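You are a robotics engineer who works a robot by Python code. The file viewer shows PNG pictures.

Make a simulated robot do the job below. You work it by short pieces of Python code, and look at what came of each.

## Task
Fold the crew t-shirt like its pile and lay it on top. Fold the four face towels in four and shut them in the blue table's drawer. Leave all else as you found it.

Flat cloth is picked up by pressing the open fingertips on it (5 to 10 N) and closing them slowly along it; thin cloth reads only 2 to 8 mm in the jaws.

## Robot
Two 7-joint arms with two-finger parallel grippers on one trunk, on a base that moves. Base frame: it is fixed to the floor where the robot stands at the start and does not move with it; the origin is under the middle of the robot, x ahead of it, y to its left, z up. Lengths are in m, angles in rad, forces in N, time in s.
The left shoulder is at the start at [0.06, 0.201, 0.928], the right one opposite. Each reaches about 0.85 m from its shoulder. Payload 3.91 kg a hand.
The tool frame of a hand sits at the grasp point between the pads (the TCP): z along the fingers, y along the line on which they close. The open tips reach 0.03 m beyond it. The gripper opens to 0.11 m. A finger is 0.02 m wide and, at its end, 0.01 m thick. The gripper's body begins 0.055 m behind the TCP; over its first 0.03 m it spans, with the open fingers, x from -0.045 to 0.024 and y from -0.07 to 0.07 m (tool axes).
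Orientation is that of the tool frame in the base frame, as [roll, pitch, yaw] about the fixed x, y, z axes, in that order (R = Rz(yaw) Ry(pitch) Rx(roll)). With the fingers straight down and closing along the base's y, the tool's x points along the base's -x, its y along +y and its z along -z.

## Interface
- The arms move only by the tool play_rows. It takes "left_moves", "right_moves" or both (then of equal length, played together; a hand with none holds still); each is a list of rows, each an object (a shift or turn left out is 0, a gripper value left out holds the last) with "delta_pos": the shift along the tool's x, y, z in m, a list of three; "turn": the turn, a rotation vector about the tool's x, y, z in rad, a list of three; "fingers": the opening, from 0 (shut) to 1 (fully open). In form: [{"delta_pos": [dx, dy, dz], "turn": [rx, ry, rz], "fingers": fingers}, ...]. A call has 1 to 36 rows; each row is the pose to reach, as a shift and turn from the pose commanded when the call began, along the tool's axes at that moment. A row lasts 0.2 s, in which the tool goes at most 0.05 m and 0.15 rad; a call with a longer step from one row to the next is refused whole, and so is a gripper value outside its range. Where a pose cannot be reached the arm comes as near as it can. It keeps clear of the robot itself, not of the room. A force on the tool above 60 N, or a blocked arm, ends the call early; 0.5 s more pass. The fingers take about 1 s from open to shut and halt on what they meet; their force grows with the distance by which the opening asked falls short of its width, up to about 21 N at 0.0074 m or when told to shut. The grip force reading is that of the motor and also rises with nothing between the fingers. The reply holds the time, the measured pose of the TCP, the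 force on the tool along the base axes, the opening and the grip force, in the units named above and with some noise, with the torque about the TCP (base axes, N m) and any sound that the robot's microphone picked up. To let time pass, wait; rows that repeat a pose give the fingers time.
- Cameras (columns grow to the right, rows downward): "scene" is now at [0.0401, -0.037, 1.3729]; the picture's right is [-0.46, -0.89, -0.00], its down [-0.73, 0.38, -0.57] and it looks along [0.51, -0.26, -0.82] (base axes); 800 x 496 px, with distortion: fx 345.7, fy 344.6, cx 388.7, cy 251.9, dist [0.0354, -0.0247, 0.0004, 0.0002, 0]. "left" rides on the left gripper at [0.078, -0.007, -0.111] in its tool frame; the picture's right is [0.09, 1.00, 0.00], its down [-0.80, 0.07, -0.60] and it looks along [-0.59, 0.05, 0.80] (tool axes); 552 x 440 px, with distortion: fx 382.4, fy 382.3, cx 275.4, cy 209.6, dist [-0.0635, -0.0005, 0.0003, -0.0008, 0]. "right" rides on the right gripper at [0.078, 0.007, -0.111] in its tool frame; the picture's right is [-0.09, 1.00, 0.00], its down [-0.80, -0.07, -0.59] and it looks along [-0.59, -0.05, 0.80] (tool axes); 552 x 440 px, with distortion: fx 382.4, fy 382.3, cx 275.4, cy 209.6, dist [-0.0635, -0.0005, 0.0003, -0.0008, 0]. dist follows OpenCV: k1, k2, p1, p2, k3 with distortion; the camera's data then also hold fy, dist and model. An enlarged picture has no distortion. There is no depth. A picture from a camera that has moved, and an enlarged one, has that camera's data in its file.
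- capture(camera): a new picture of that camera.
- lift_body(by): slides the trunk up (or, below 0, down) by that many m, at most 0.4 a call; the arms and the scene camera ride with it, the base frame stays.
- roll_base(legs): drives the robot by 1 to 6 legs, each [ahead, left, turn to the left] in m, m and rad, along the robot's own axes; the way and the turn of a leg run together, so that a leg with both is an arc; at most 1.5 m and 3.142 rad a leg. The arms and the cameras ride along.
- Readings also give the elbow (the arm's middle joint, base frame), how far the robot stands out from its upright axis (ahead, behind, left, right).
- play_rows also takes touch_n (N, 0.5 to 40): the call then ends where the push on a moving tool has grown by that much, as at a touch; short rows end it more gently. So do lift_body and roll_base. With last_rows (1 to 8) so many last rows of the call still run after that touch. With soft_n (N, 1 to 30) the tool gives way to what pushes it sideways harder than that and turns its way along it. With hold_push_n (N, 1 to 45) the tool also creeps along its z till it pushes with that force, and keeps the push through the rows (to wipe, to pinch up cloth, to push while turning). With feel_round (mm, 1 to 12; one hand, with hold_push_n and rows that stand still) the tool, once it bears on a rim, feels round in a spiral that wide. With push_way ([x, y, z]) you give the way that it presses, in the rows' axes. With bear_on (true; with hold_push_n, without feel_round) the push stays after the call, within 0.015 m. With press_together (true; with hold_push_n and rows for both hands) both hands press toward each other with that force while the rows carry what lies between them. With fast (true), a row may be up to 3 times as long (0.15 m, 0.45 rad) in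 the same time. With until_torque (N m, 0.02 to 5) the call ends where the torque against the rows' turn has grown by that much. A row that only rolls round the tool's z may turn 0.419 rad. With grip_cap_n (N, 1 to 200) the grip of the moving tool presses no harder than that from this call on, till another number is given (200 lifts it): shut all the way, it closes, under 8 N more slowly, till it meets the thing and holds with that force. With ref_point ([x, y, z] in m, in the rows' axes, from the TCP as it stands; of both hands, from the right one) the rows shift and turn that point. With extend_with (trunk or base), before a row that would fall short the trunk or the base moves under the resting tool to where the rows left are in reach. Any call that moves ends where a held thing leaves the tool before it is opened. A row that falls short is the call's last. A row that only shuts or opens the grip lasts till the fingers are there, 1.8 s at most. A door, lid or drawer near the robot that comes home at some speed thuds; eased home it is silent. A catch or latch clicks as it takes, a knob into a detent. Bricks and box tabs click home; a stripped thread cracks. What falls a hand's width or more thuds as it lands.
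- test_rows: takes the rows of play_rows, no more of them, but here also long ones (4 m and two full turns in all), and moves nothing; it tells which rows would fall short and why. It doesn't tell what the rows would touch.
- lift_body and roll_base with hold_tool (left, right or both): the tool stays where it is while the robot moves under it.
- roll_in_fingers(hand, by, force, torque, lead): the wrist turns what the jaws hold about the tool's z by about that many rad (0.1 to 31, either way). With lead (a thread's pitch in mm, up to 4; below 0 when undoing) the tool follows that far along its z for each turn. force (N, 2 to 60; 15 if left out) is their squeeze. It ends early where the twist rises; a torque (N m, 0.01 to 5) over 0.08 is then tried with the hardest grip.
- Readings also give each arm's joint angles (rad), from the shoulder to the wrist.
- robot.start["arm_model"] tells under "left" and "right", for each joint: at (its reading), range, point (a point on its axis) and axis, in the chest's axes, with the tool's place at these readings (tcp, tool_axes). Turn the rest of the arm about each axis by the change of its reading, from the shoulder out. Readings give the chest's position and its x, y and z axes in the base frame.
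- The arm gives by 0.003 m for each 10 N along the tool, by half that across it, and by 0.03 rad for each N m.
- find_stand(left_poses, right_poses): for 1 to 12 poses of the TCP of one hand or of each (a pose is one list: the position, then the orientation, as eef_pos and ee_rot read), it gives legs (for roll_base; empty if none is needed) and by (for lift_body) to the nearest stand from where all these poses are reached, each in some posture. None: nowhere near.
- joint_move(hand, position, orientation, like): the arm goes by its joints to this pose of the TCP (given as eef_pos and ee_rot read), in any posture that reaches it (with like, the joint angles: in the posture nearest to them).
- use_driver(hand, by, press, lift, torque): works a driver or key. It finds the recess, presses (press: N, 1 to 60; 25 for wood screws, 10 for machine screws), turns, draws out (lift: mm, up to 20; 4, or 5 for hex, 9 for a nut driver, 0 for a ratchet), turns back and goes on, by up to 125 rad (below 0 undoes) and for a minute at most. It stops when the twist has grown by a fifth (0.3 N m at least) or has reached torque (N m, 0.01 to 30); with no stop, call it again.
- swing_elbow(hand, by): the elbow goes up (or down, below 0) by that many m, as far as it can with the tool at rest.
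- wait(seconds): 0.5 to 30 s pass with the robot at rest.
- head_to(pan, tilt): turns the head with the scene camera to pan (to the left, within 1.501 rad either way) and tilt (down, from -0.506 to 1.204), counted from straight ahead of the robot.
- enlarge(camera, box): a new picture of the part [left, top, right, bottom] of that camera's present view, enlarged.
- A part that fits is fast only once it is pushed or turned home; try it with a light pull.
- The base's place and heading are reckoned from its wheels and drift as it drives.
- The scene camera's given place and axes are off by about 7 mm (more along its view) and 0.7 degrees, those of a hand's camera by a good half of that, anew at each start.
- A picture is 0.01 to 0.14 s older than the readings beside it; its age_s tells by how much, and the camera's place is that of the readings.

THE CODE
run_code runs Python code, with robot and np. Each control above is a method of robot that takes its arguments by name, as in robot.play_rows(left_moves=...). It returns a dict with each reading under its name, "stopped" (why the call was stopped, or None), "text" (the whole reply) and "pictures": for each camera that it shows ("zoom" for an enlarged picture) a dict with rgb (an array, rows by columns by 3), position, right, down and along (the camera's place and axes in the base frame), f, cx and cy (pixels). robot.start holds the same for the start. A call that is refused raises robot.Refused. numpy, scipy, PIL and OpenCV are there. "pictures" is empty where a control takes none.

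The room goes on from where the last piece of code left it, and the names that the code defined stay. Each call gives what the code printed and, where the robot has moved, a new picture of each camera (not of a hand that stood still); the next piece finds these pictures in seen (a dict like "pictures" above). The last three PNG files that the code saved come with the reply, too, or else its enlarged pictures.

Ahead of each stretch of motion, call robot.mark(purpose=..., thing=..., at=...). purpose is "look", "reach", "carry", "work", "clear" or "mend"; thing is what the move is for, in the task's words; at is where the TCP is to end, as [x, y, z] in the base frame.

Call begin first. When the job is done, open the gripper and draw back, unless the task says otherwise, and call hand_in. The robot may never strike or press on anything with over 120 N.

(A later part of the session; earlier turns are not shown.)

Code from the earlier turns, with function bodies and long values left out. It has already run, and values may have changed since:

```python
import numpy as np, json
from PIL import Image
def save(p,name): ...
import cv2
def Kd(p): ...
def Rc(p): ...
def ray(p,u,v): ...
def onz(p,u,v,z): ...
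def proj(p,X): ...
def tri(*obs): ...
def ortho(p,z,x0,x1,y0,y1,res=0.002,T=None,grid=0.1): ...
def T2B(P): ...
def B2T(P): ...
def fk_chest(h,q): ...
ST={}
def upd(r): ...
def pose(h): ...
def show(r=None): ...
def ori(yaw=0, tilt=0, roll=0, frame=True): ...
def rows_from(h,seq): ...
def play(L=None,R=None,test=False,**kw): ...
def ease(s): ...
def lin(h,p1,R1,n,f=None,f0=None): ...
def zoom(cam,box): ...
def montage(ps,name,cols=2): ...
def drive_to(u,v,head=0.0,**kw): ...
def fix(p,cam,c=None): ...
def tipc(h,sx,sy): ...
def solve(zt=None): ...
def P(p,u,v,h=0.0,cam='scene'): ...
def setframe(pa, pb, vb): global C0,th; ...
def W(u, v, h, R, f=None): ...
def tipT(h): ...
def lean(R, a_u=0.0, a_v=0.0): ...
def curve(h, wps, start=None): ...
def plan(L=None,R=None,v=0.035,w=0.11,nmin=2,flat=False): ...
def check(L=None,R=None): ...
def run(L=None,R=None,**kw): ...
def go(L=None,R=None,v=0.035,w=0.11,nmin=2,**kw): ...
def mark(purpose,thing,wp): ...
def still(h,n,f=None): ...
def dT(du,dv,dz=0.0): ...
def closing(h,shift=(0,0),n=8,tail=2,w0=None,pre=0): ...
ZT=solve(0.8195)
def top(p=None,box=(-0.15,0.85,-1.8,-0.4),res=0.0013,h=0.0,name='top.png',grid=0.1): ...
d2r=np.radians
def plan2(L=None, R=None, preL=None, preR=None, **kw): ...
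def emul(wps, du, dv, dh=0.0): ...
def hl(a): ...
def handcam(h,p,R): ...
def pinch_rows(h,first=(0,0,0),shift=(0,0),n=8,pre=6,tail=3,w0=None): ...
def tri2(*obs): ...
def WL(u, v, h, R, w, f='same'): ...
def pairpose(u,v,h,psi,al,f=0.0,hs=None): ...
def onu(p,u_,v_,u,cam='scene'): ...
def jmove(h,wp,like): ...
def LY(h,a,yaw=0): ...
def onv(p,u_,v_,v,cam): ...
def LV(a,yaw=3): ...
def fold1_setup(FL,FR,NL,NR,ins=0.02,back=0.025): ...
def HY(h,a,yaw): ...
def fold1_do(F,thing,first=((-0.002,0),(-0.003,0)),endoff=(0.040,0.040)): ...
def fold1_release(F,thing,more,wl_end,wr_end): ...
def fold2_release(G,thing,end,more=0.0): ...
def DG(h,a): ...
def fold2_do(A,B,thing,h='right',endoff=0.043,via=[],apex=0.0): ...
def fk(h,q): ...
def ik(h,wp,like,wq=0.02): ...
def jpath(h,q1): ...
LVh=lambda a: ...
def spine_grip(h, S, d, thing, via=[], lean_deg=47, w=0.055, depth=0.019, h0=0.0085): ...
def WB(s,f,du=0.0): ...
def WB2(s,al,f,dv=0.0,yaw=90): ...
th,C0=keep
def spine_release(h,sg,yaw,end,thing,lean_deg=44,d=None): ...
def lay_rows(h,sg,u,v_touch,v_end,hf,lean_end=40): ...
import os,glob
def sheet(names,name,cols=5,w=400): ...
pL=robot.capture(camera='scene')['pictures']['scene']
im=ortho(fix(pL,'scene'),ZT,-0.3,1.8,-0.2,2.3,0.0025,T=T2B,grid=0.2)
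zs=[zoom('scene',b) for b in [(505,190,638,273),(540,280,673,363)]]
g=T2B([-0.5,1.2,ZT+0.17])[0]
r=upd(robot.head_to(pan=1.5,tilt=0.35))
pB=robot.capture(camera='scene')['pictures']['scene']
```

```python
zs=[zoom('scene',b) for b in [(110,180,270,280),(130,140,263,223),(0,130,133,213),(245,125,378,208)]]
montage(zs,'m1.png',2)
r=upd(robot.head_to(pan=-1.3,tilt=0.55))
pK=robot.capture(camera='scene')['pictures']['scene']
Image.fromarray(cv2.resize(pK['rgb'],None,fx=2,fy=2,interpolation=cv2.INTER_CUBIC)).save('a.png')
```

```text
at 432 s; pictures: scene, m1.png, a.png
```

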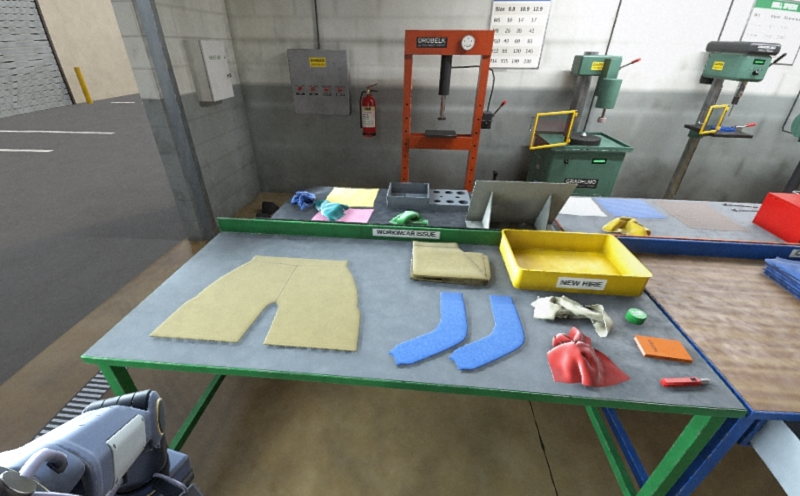

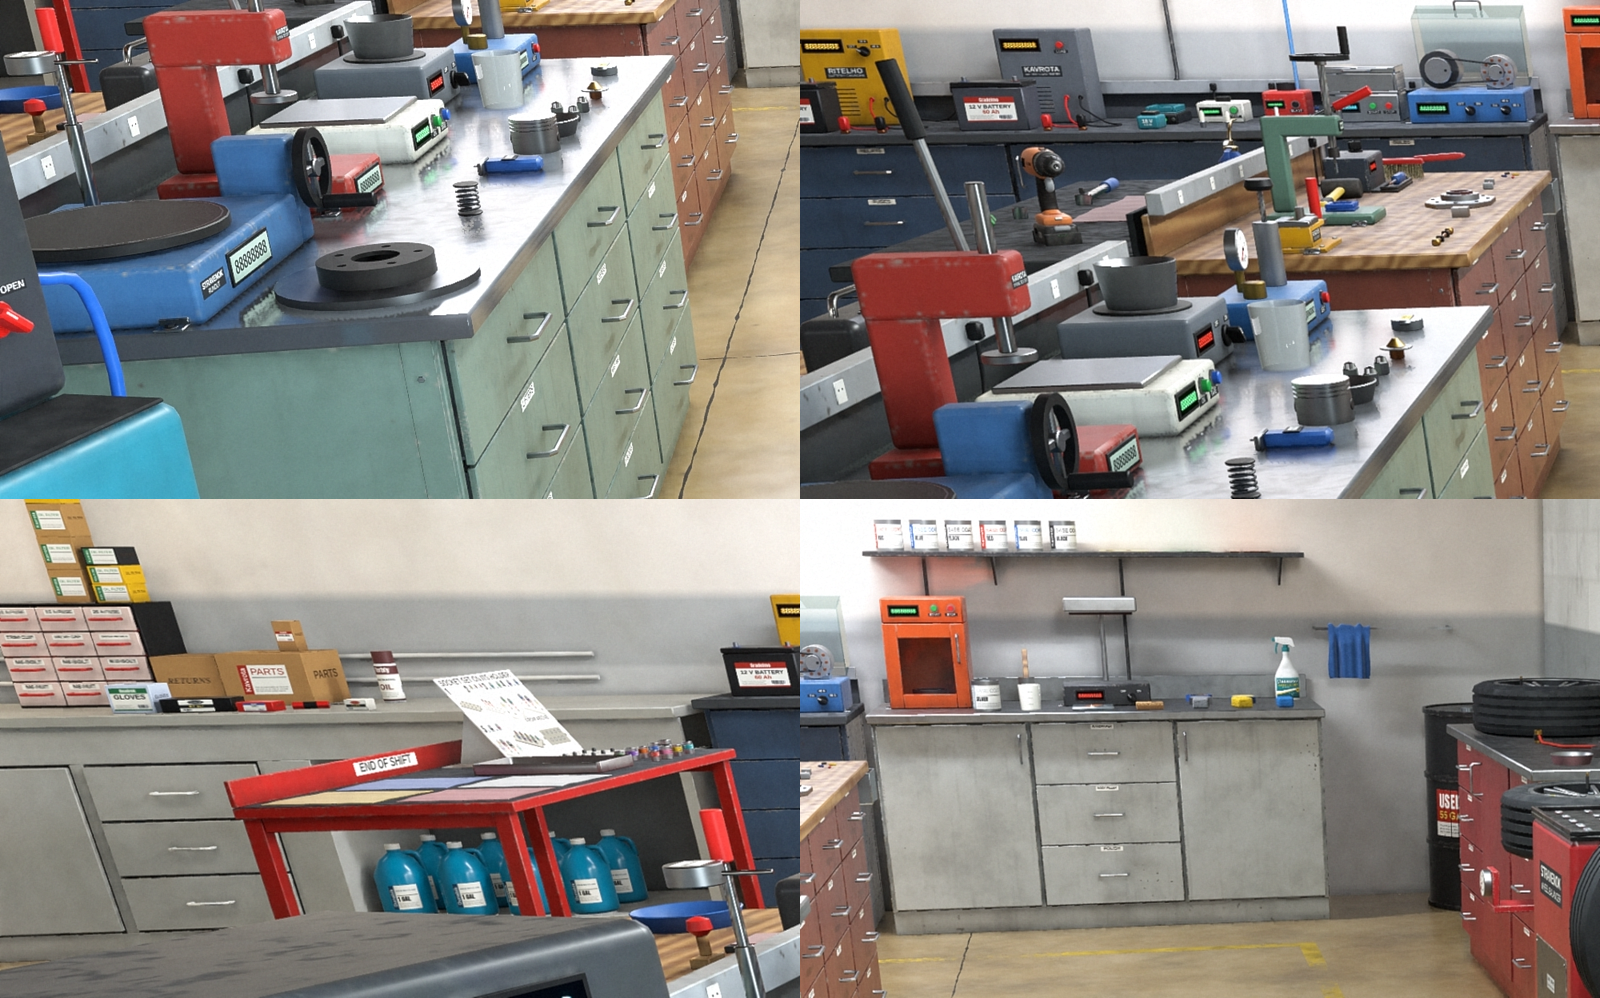

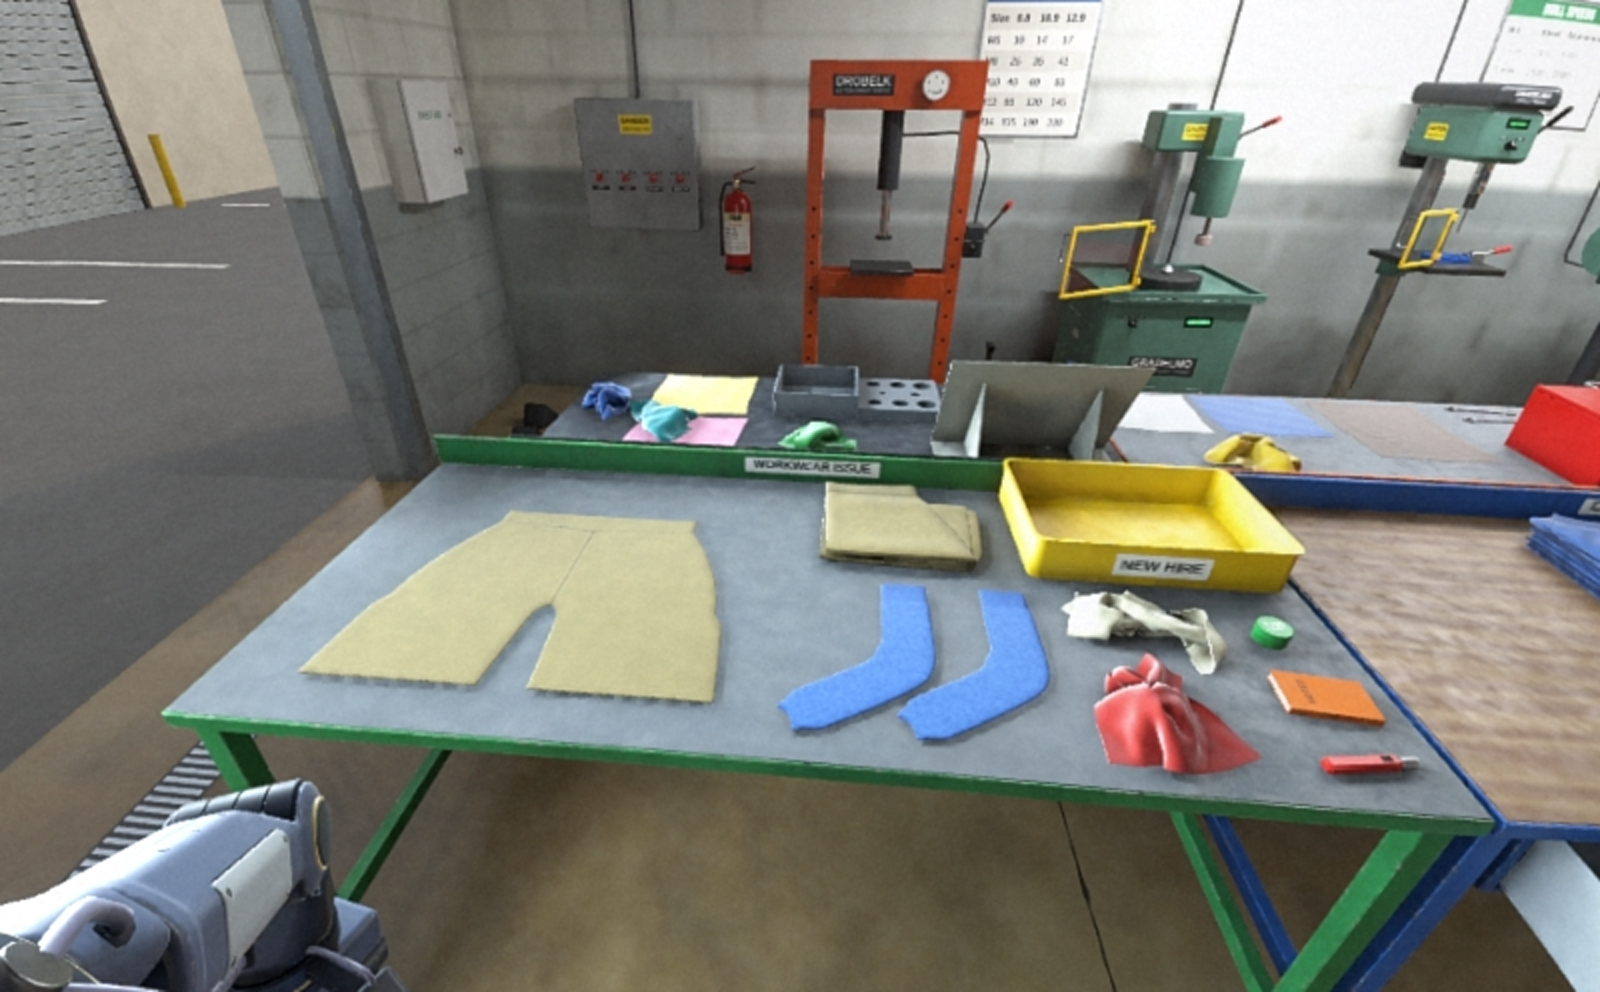

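```python
zs=[zoom('scene',b) for b in [(270,160,403,243),(350,170,483,253),(540,175,673,258),(240,170,373,253)]]
montage(zs,'m1.png',2)
Image.fromarray(ortho(fix(zs[0],'scene'),ZT,0.7,1.6,0.8,1.8,0.001,T=T2B,grid=0.1)).save('o1.png')
```

```text
at 432 s; pictures: m1.png, o1.png
```

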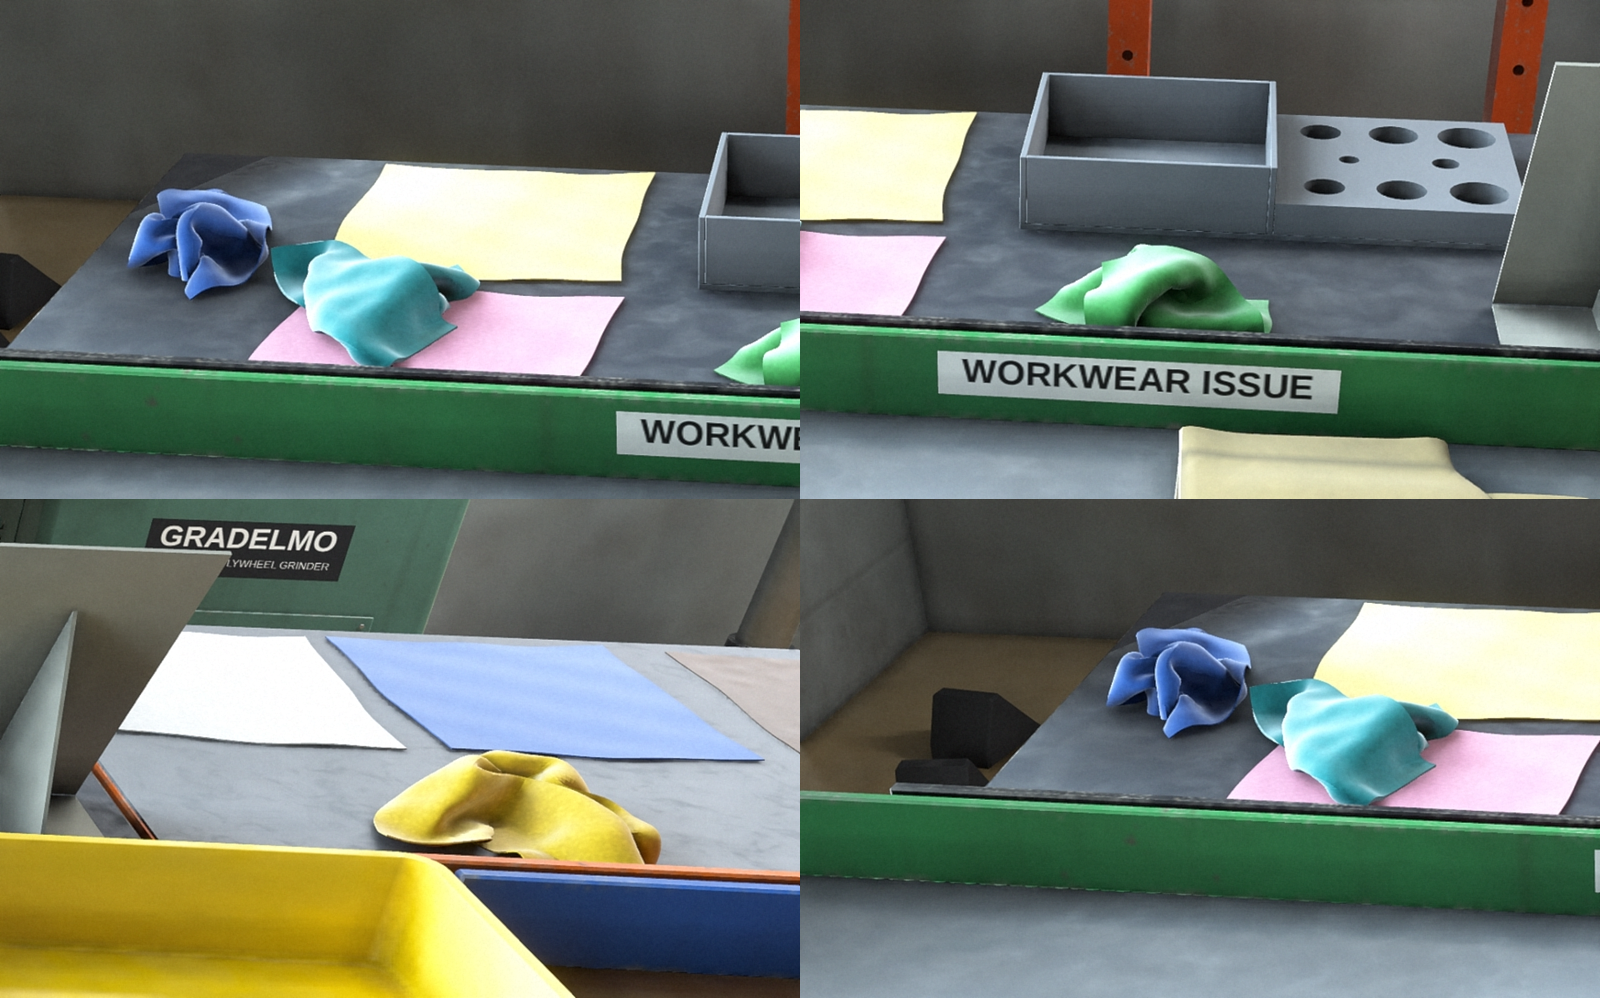

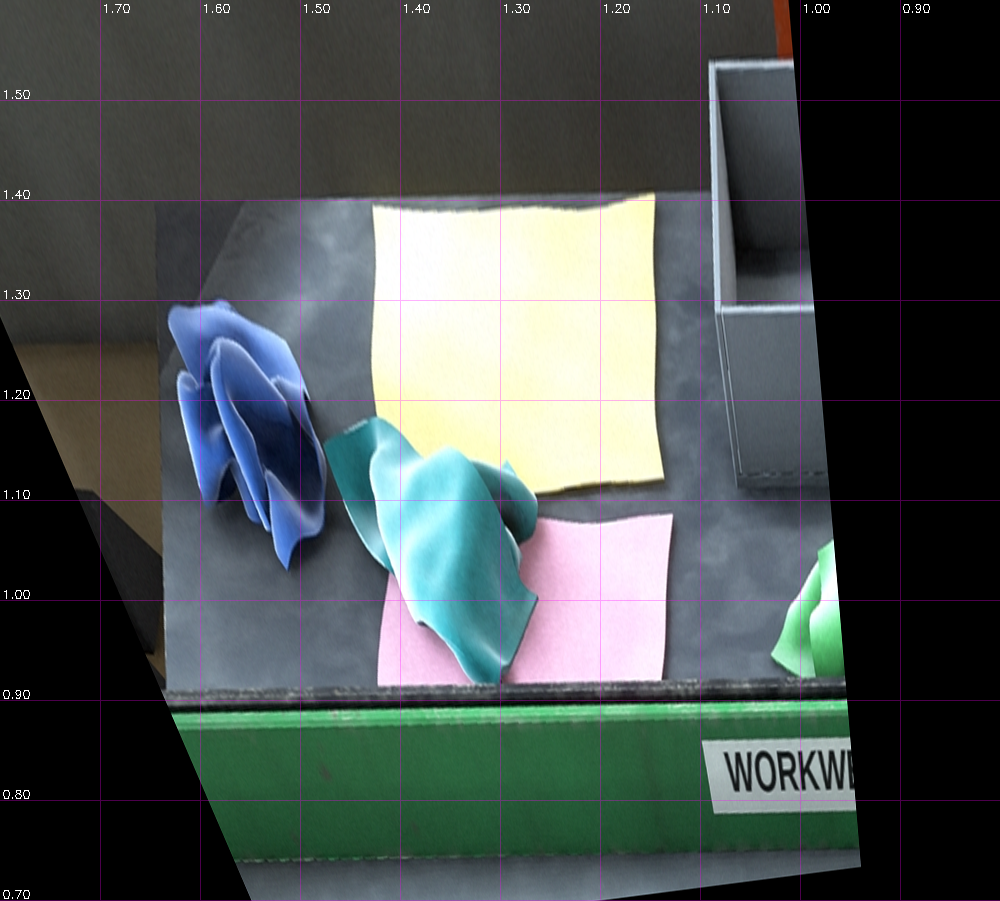

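```python
r=upd(robot.head_to(pan=-1.5,tilt=0.85))
pU=robot.capture(camera='scene')['pictures']['scene']
Image.fromarray(ortho(fix(pU,'scene'),0.0,-0.6,1.4,-1.2,1.8,0.003,T=T2B,grid=0.2)).save('o1.png')
print(np.round(P(pK,265,212,h=-ZT),2),np.round(P(pK,262,193,h=-ZT),2),np.round(P(pK,207,240,h=-ZT),2))
```

```text
[2.71 2.61 0.  ] [3.25 2.89 0.  ] [2.02 2.87 0.  ]
at 433 s; pictures: scene, o1.png
```

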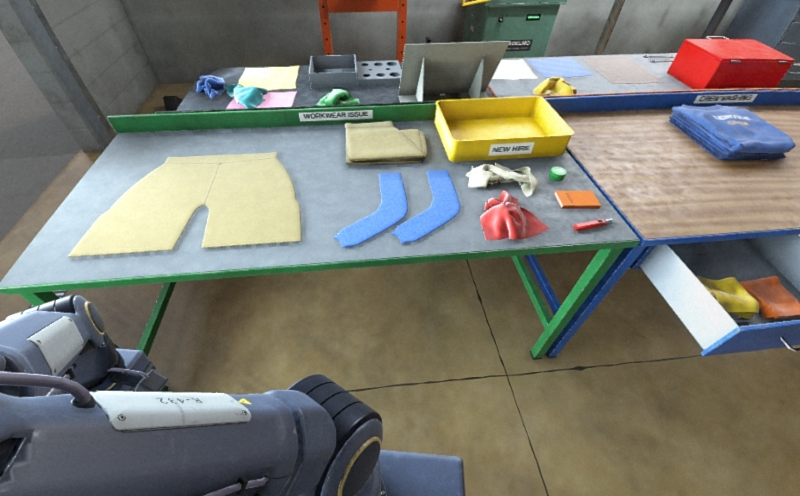

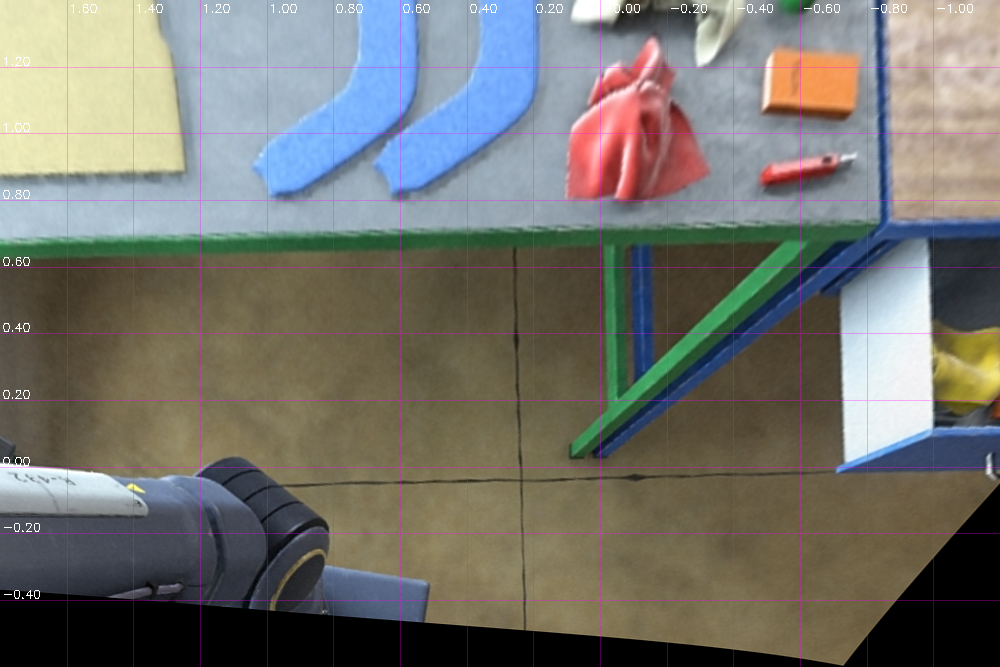

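```python
print({k:v for k,v in ST.items() if 'stand' in k or 'elbow' in k})
for h in('left','right'): print(h,np.round(B2T(ST[h+'_elbow'])[0],2) if h+'_elbow' in ST else None)
Image.fromarray(ortho(fix(pK,'scene'),ZT,-0.3,1.8,-0.2,2.3,0.0025,T=T2B,grid=0.2)).save('o2.png')
```

```text
{'left_elbow': [-0.952, 0.647, 1.411], 'right_elbow': [-0.572, 0.778, 1.388], 'stands out': [0.42, 0.29, 0.45, 0.32]}
left [-1.01  1.04  1.41]
right [-0.61  1.04  1.39]
at 433 s; pictures: o2.png
```

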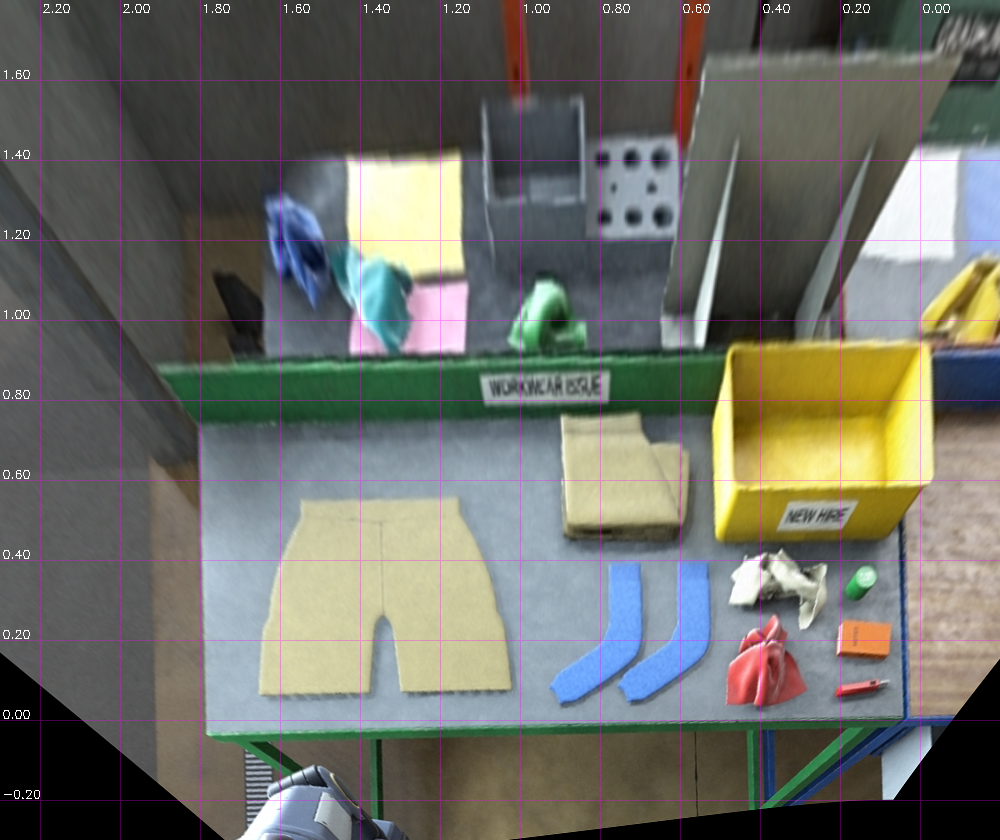

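```python
def drive_path(pts,**kw):
    x,y,h=ST['robot x, y, heading']; legs=[]
    for u,v,head in pts:
        g=T2B([u,v,0])[0]; dth=(th+d2r(head)-h+np.pi)%(2*np.pi)-np.pi
        ch=np.array([g[0]-x,g[1]-y]); a=-(h+dth/2)
        l=np.array([np.cos(a)*ch[0]-np.sin(a)*ch[1],np.sin(a)*ch[0]+np.cos(a)*ch[1]])/np.sinc(dth/2/np.pi)
        n=int(np.ceil(np.linalg.norm(l)/1.48)) or 1
        legs+=[[float(l[0]/n),float(l[1]/n),float(dth/n)]]*n; x,y,h=g[0],g[1],h+dth
    print('legs',np.round(legs,3).tolist())
    return upd(robot.roll_base(legs=legs,**kw))
g=T2B([1.4,2.0,ZT+0.17])[0]
robot.mark(purpose='look',thing='fourth face towel',at=[float(x) for x in g])
r=drive_path([(-0.60,1.72,81),(0.05,2.28,0),(1.05,2.25,-4)]); show(r)
r=upd(robot.head_to(pan=-1.15,tilt=0.55))
pK2=robot.capture(camera='scene')['pictures']['scene']
Image.fromarray(cv2.resize(pK2['rgb'],None,fx=2,fy=2,interpolation=cv2.INTER_CUBIC)).save('a.png')
```

```text
legs [[0.866, 0.004, -0.002], [0.934, 0.004, -1.414], [1.001, 0.005, -0.07]]
t 447.1 stopped None base [0.5907, 2.4751, 0.305] T [1.049 2.256] chest z 1.0974
  left tipT [1.4446 2.6324 0.9585] F [-0.4, -0.1, -0.3] w 0.0447 g 0.1 q [-0.11  0.21 -0.67  2.02 -0.13  0.62 -0.48]
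  right tipT [1.4078 2.0232 0.96  ] F [-0.4, 0.1, 0.0] w 0.0445 g 0.1 q [-1.    0.8  -1.49  2.1  -2.37 -1.02  2.28]
  | cut short: leg 2
at 448 s; pictures: scene, right, left, a.png
```

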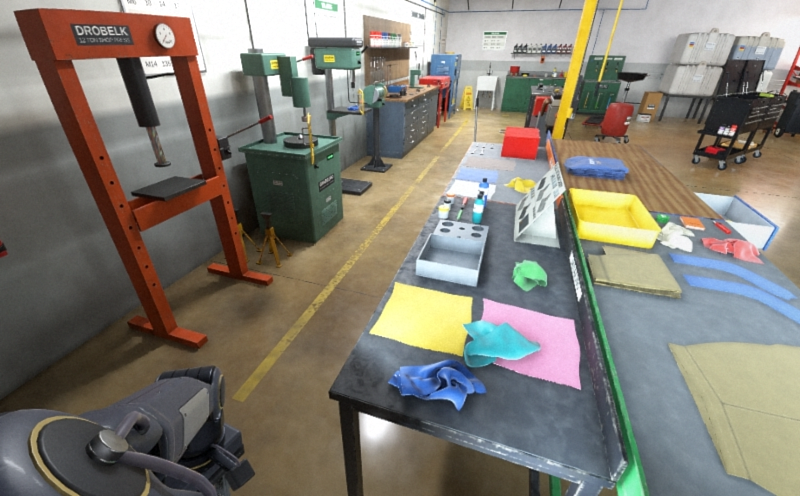

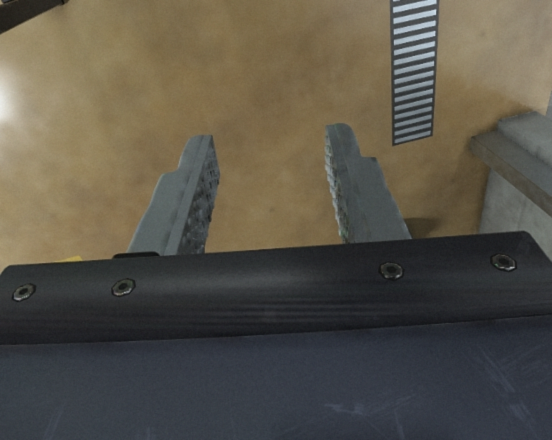

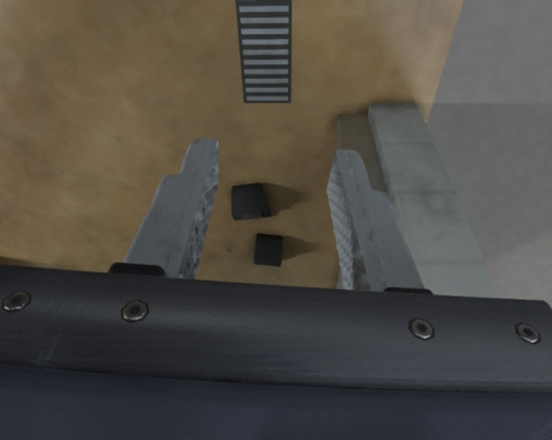

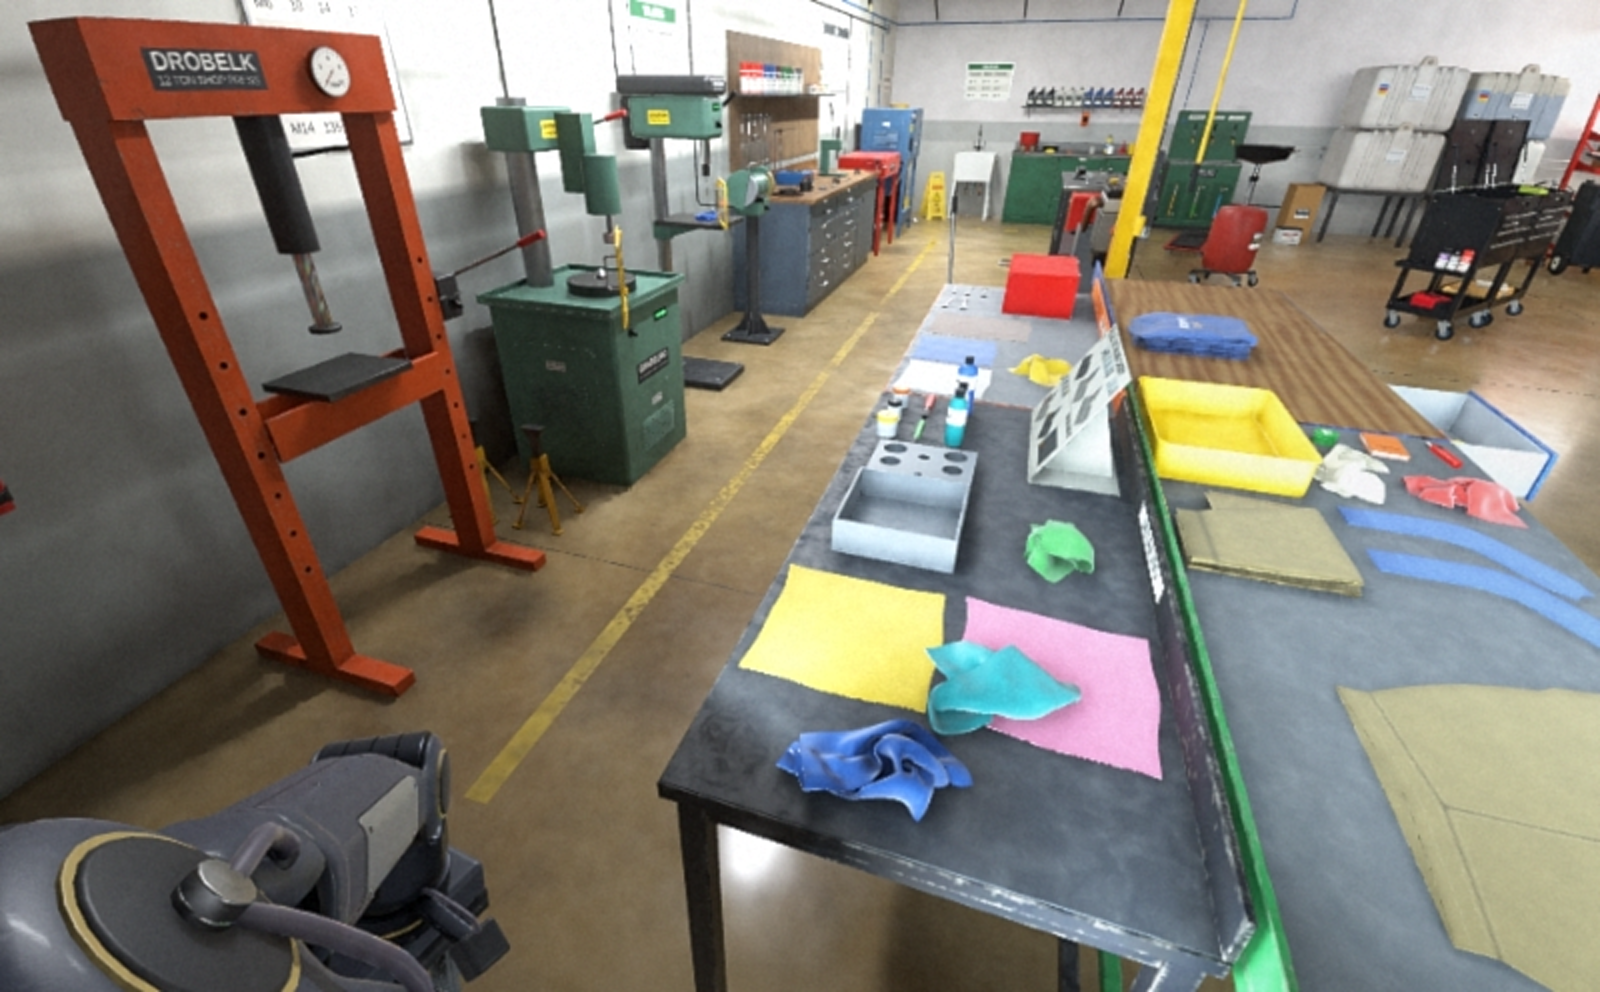

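```python
zs=[zoom('scene',b) for b in [(370,340,503,423),(445,300,578,383),(355,275,488,358),(470,235,603,318)]]
montage(zs,'m1.png',2)
zs2=[zoom('scene',b) for b in [(430,135,563,218),(620,190,780,290)]]
montage(zs2,'m2.png',2)
Image.fromarray(ortho(fix(pK2,'scene'),0.0,1.0,3.4,-2.0,2.2,0.004,T=T2B,grid=0.5)).save('o1.png')
```

```text
at 448 s; pictures: m1.png, m2.png, o1.png
```

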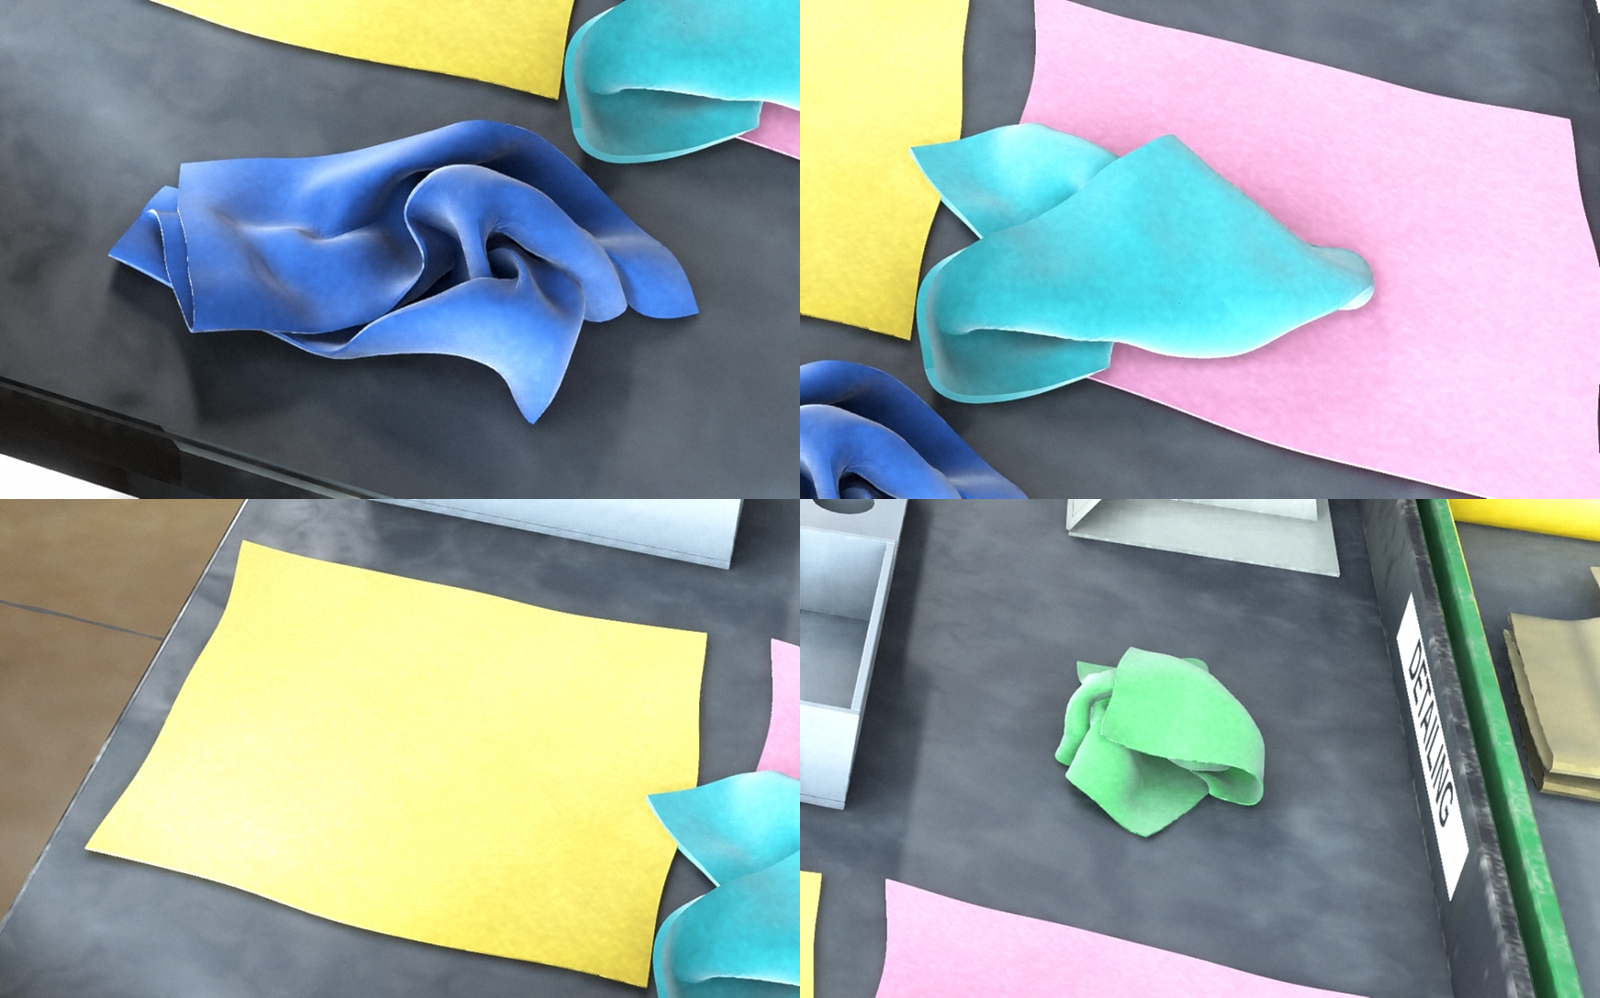

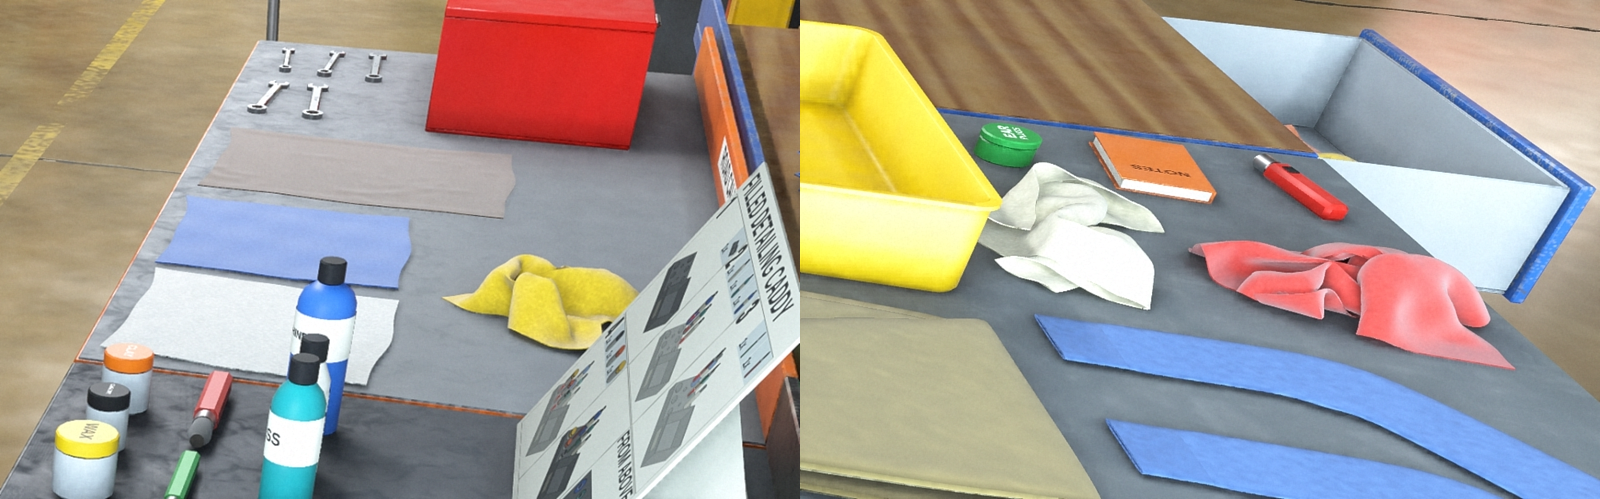

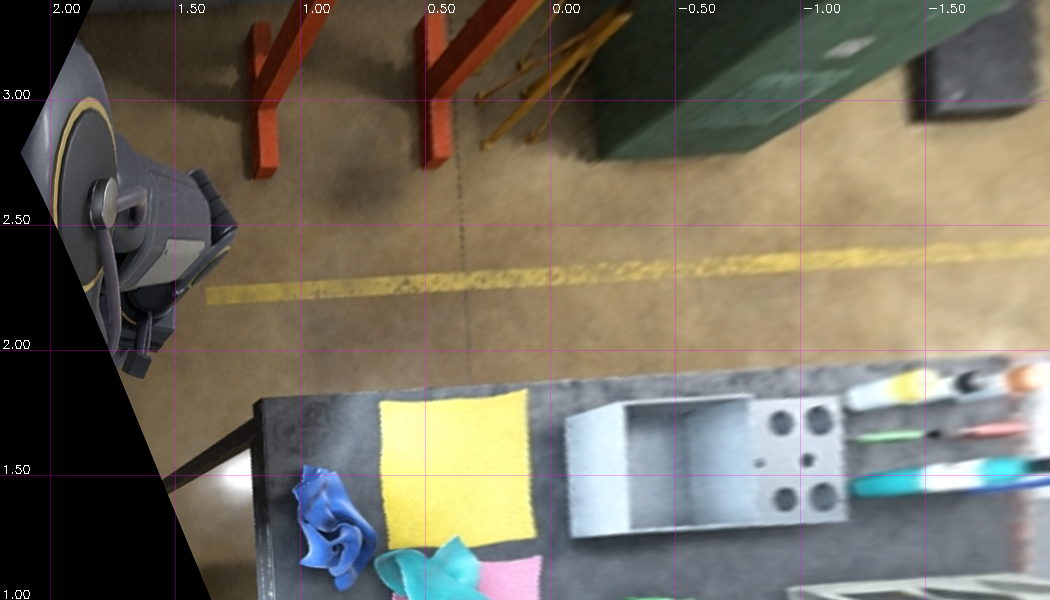

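```python
al=sorted(glob.glob('pics/*.png'))
sel=[f for f in al if 221<=int(os.path.basename(f)[:3])<=300 and 'scene' in f]
print(len(sel))
sheet(sel[:30],'m1.png',cols=5)
zt_=zoom('scene',(455,310,555,372)); Image.fromarray(zt_['rgb']).save('z.png')
```

```text
29
at 448 s; pictures: m1.png, z.png
```

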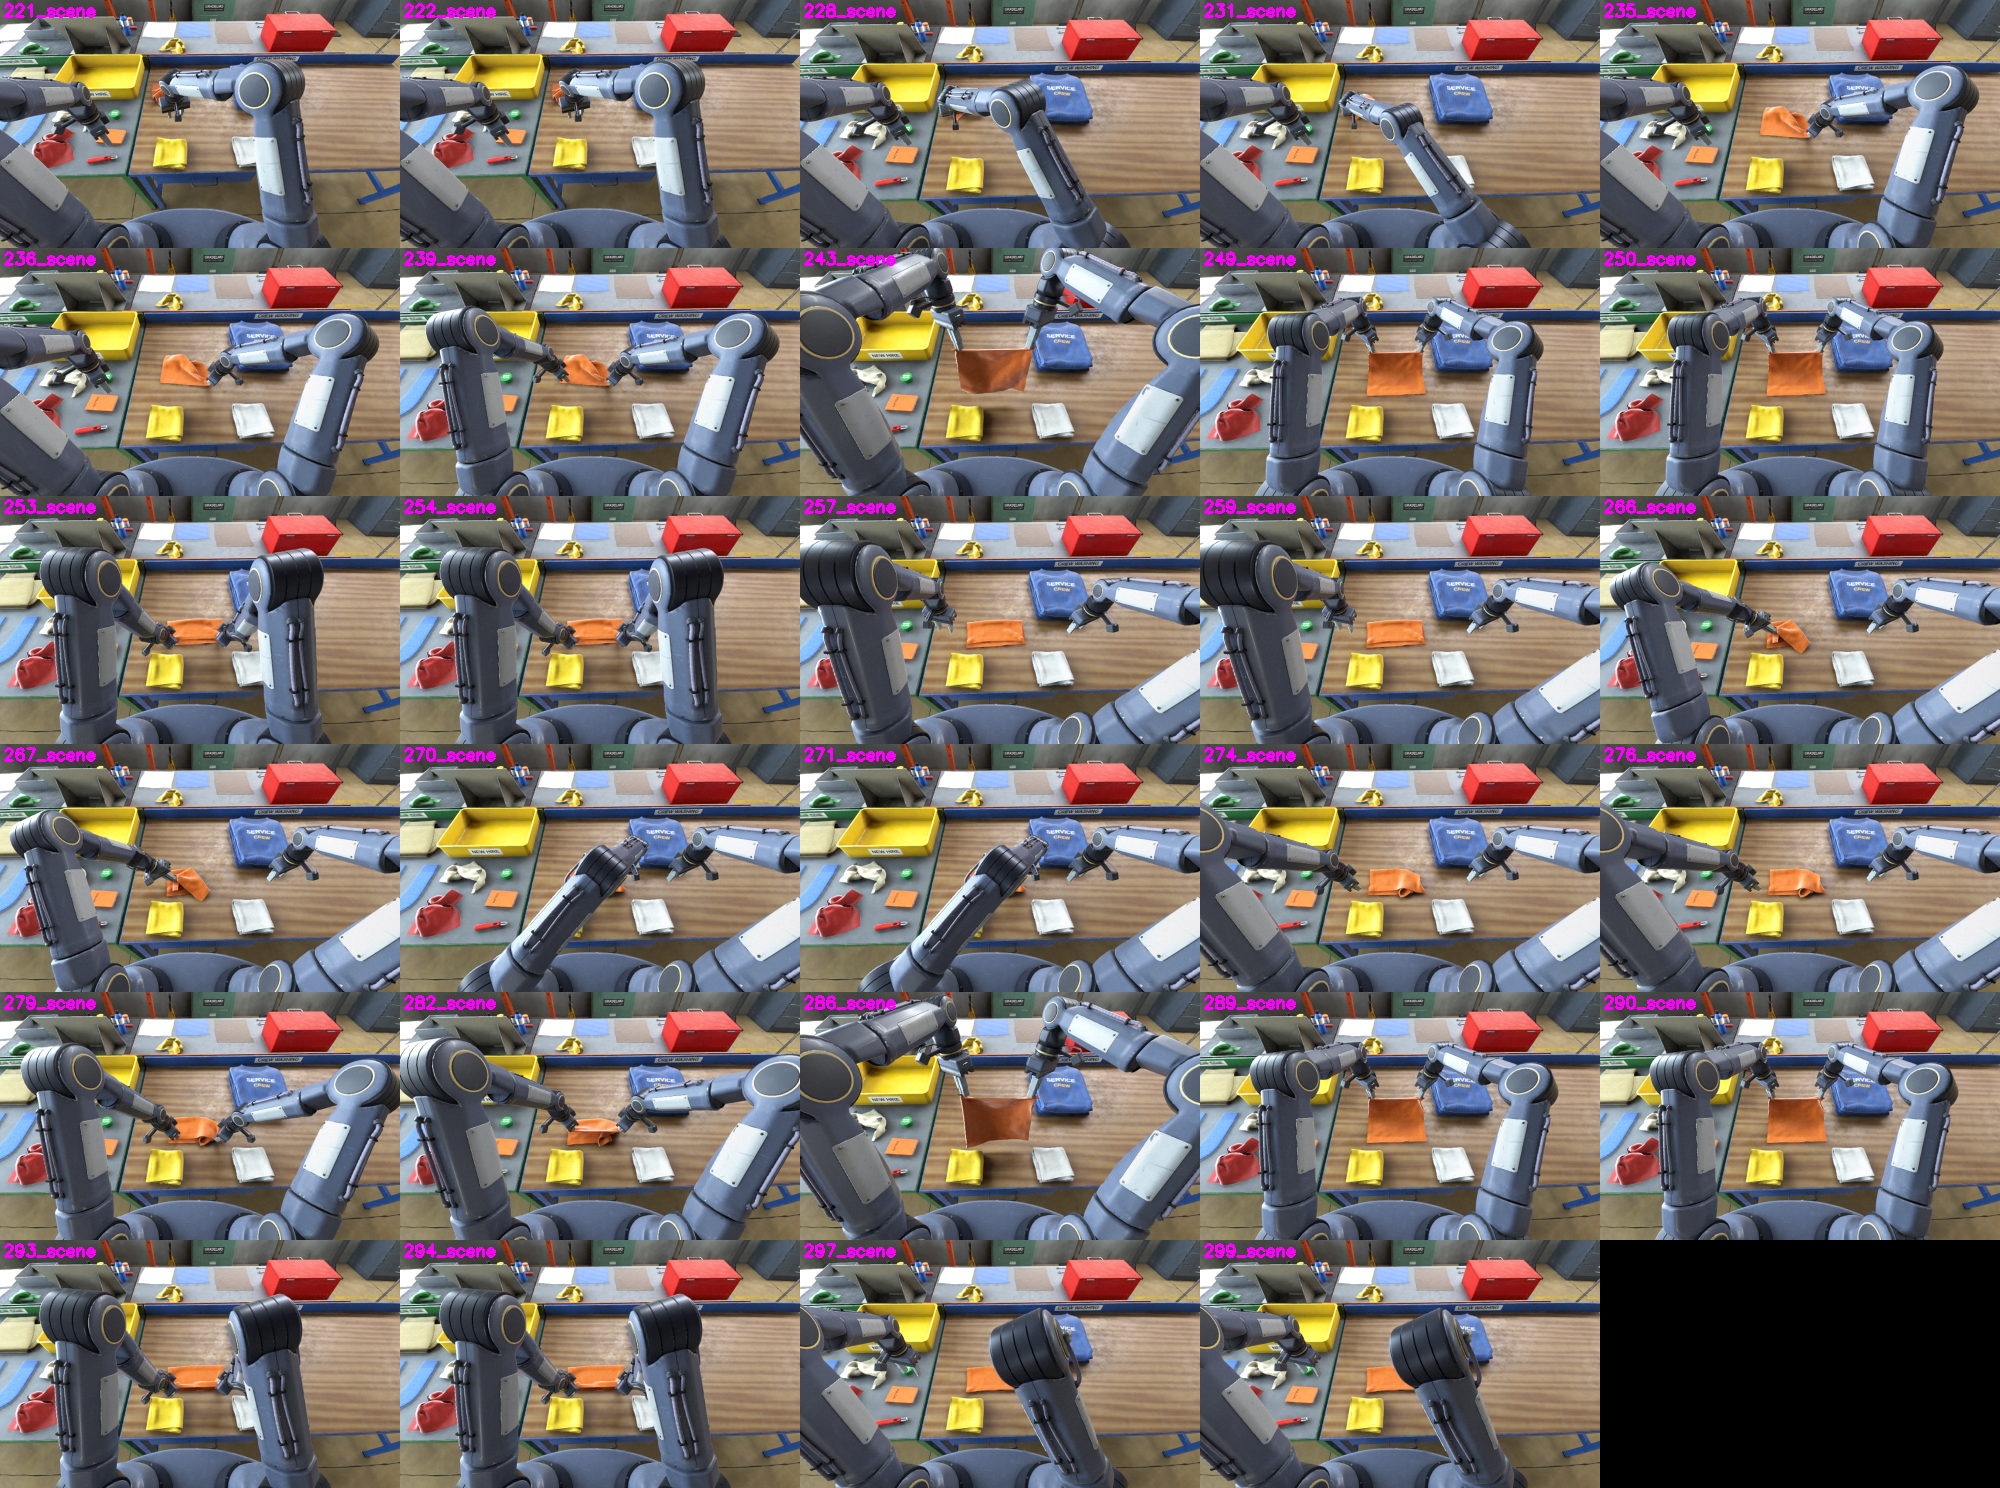

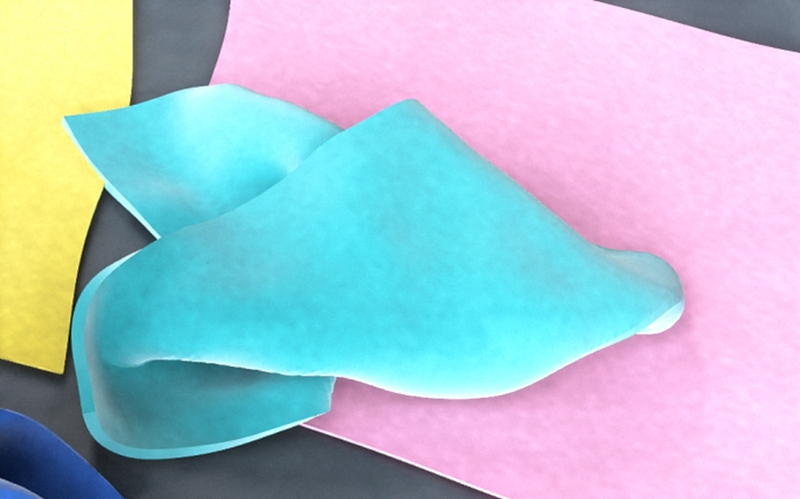

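```python
for px in [(329,391),(400,262),(440,195),(472,142),(470,437),(610,482),(547,139),(640,488)]:
    print(px,np.round(P(pK2,*px),3))
z1=zoom('scene',(310,360,410,422)); z2=zoom('scene',(560,434,660,496))
montage([z1,z2],'m1.png',2)
Image.fromarray(ortho(fix(pK2,'scene'),ZT,0.6,1.6,0.8,1.9,0.0012,T=T2B,grid=0.1)).save('o1.png')
```

```text
(329, 391) [1.42  1.675 0.819]
(400, 262) [1.47  1.031 0.819]
(440, 195) [1.513 0.241 0.819]
(472, 142) [ 1.588 -1.17   0.819]
(470, 437) [1.066 1.659 0.819]
(610, 482) [0.788 1.644 0.819]
(547, 139) [ 0.953 -1.559  0.819]
(640, 488) [0.734 1.634 0.819]
at 448 s; pictures: m1.png, o1.png
```

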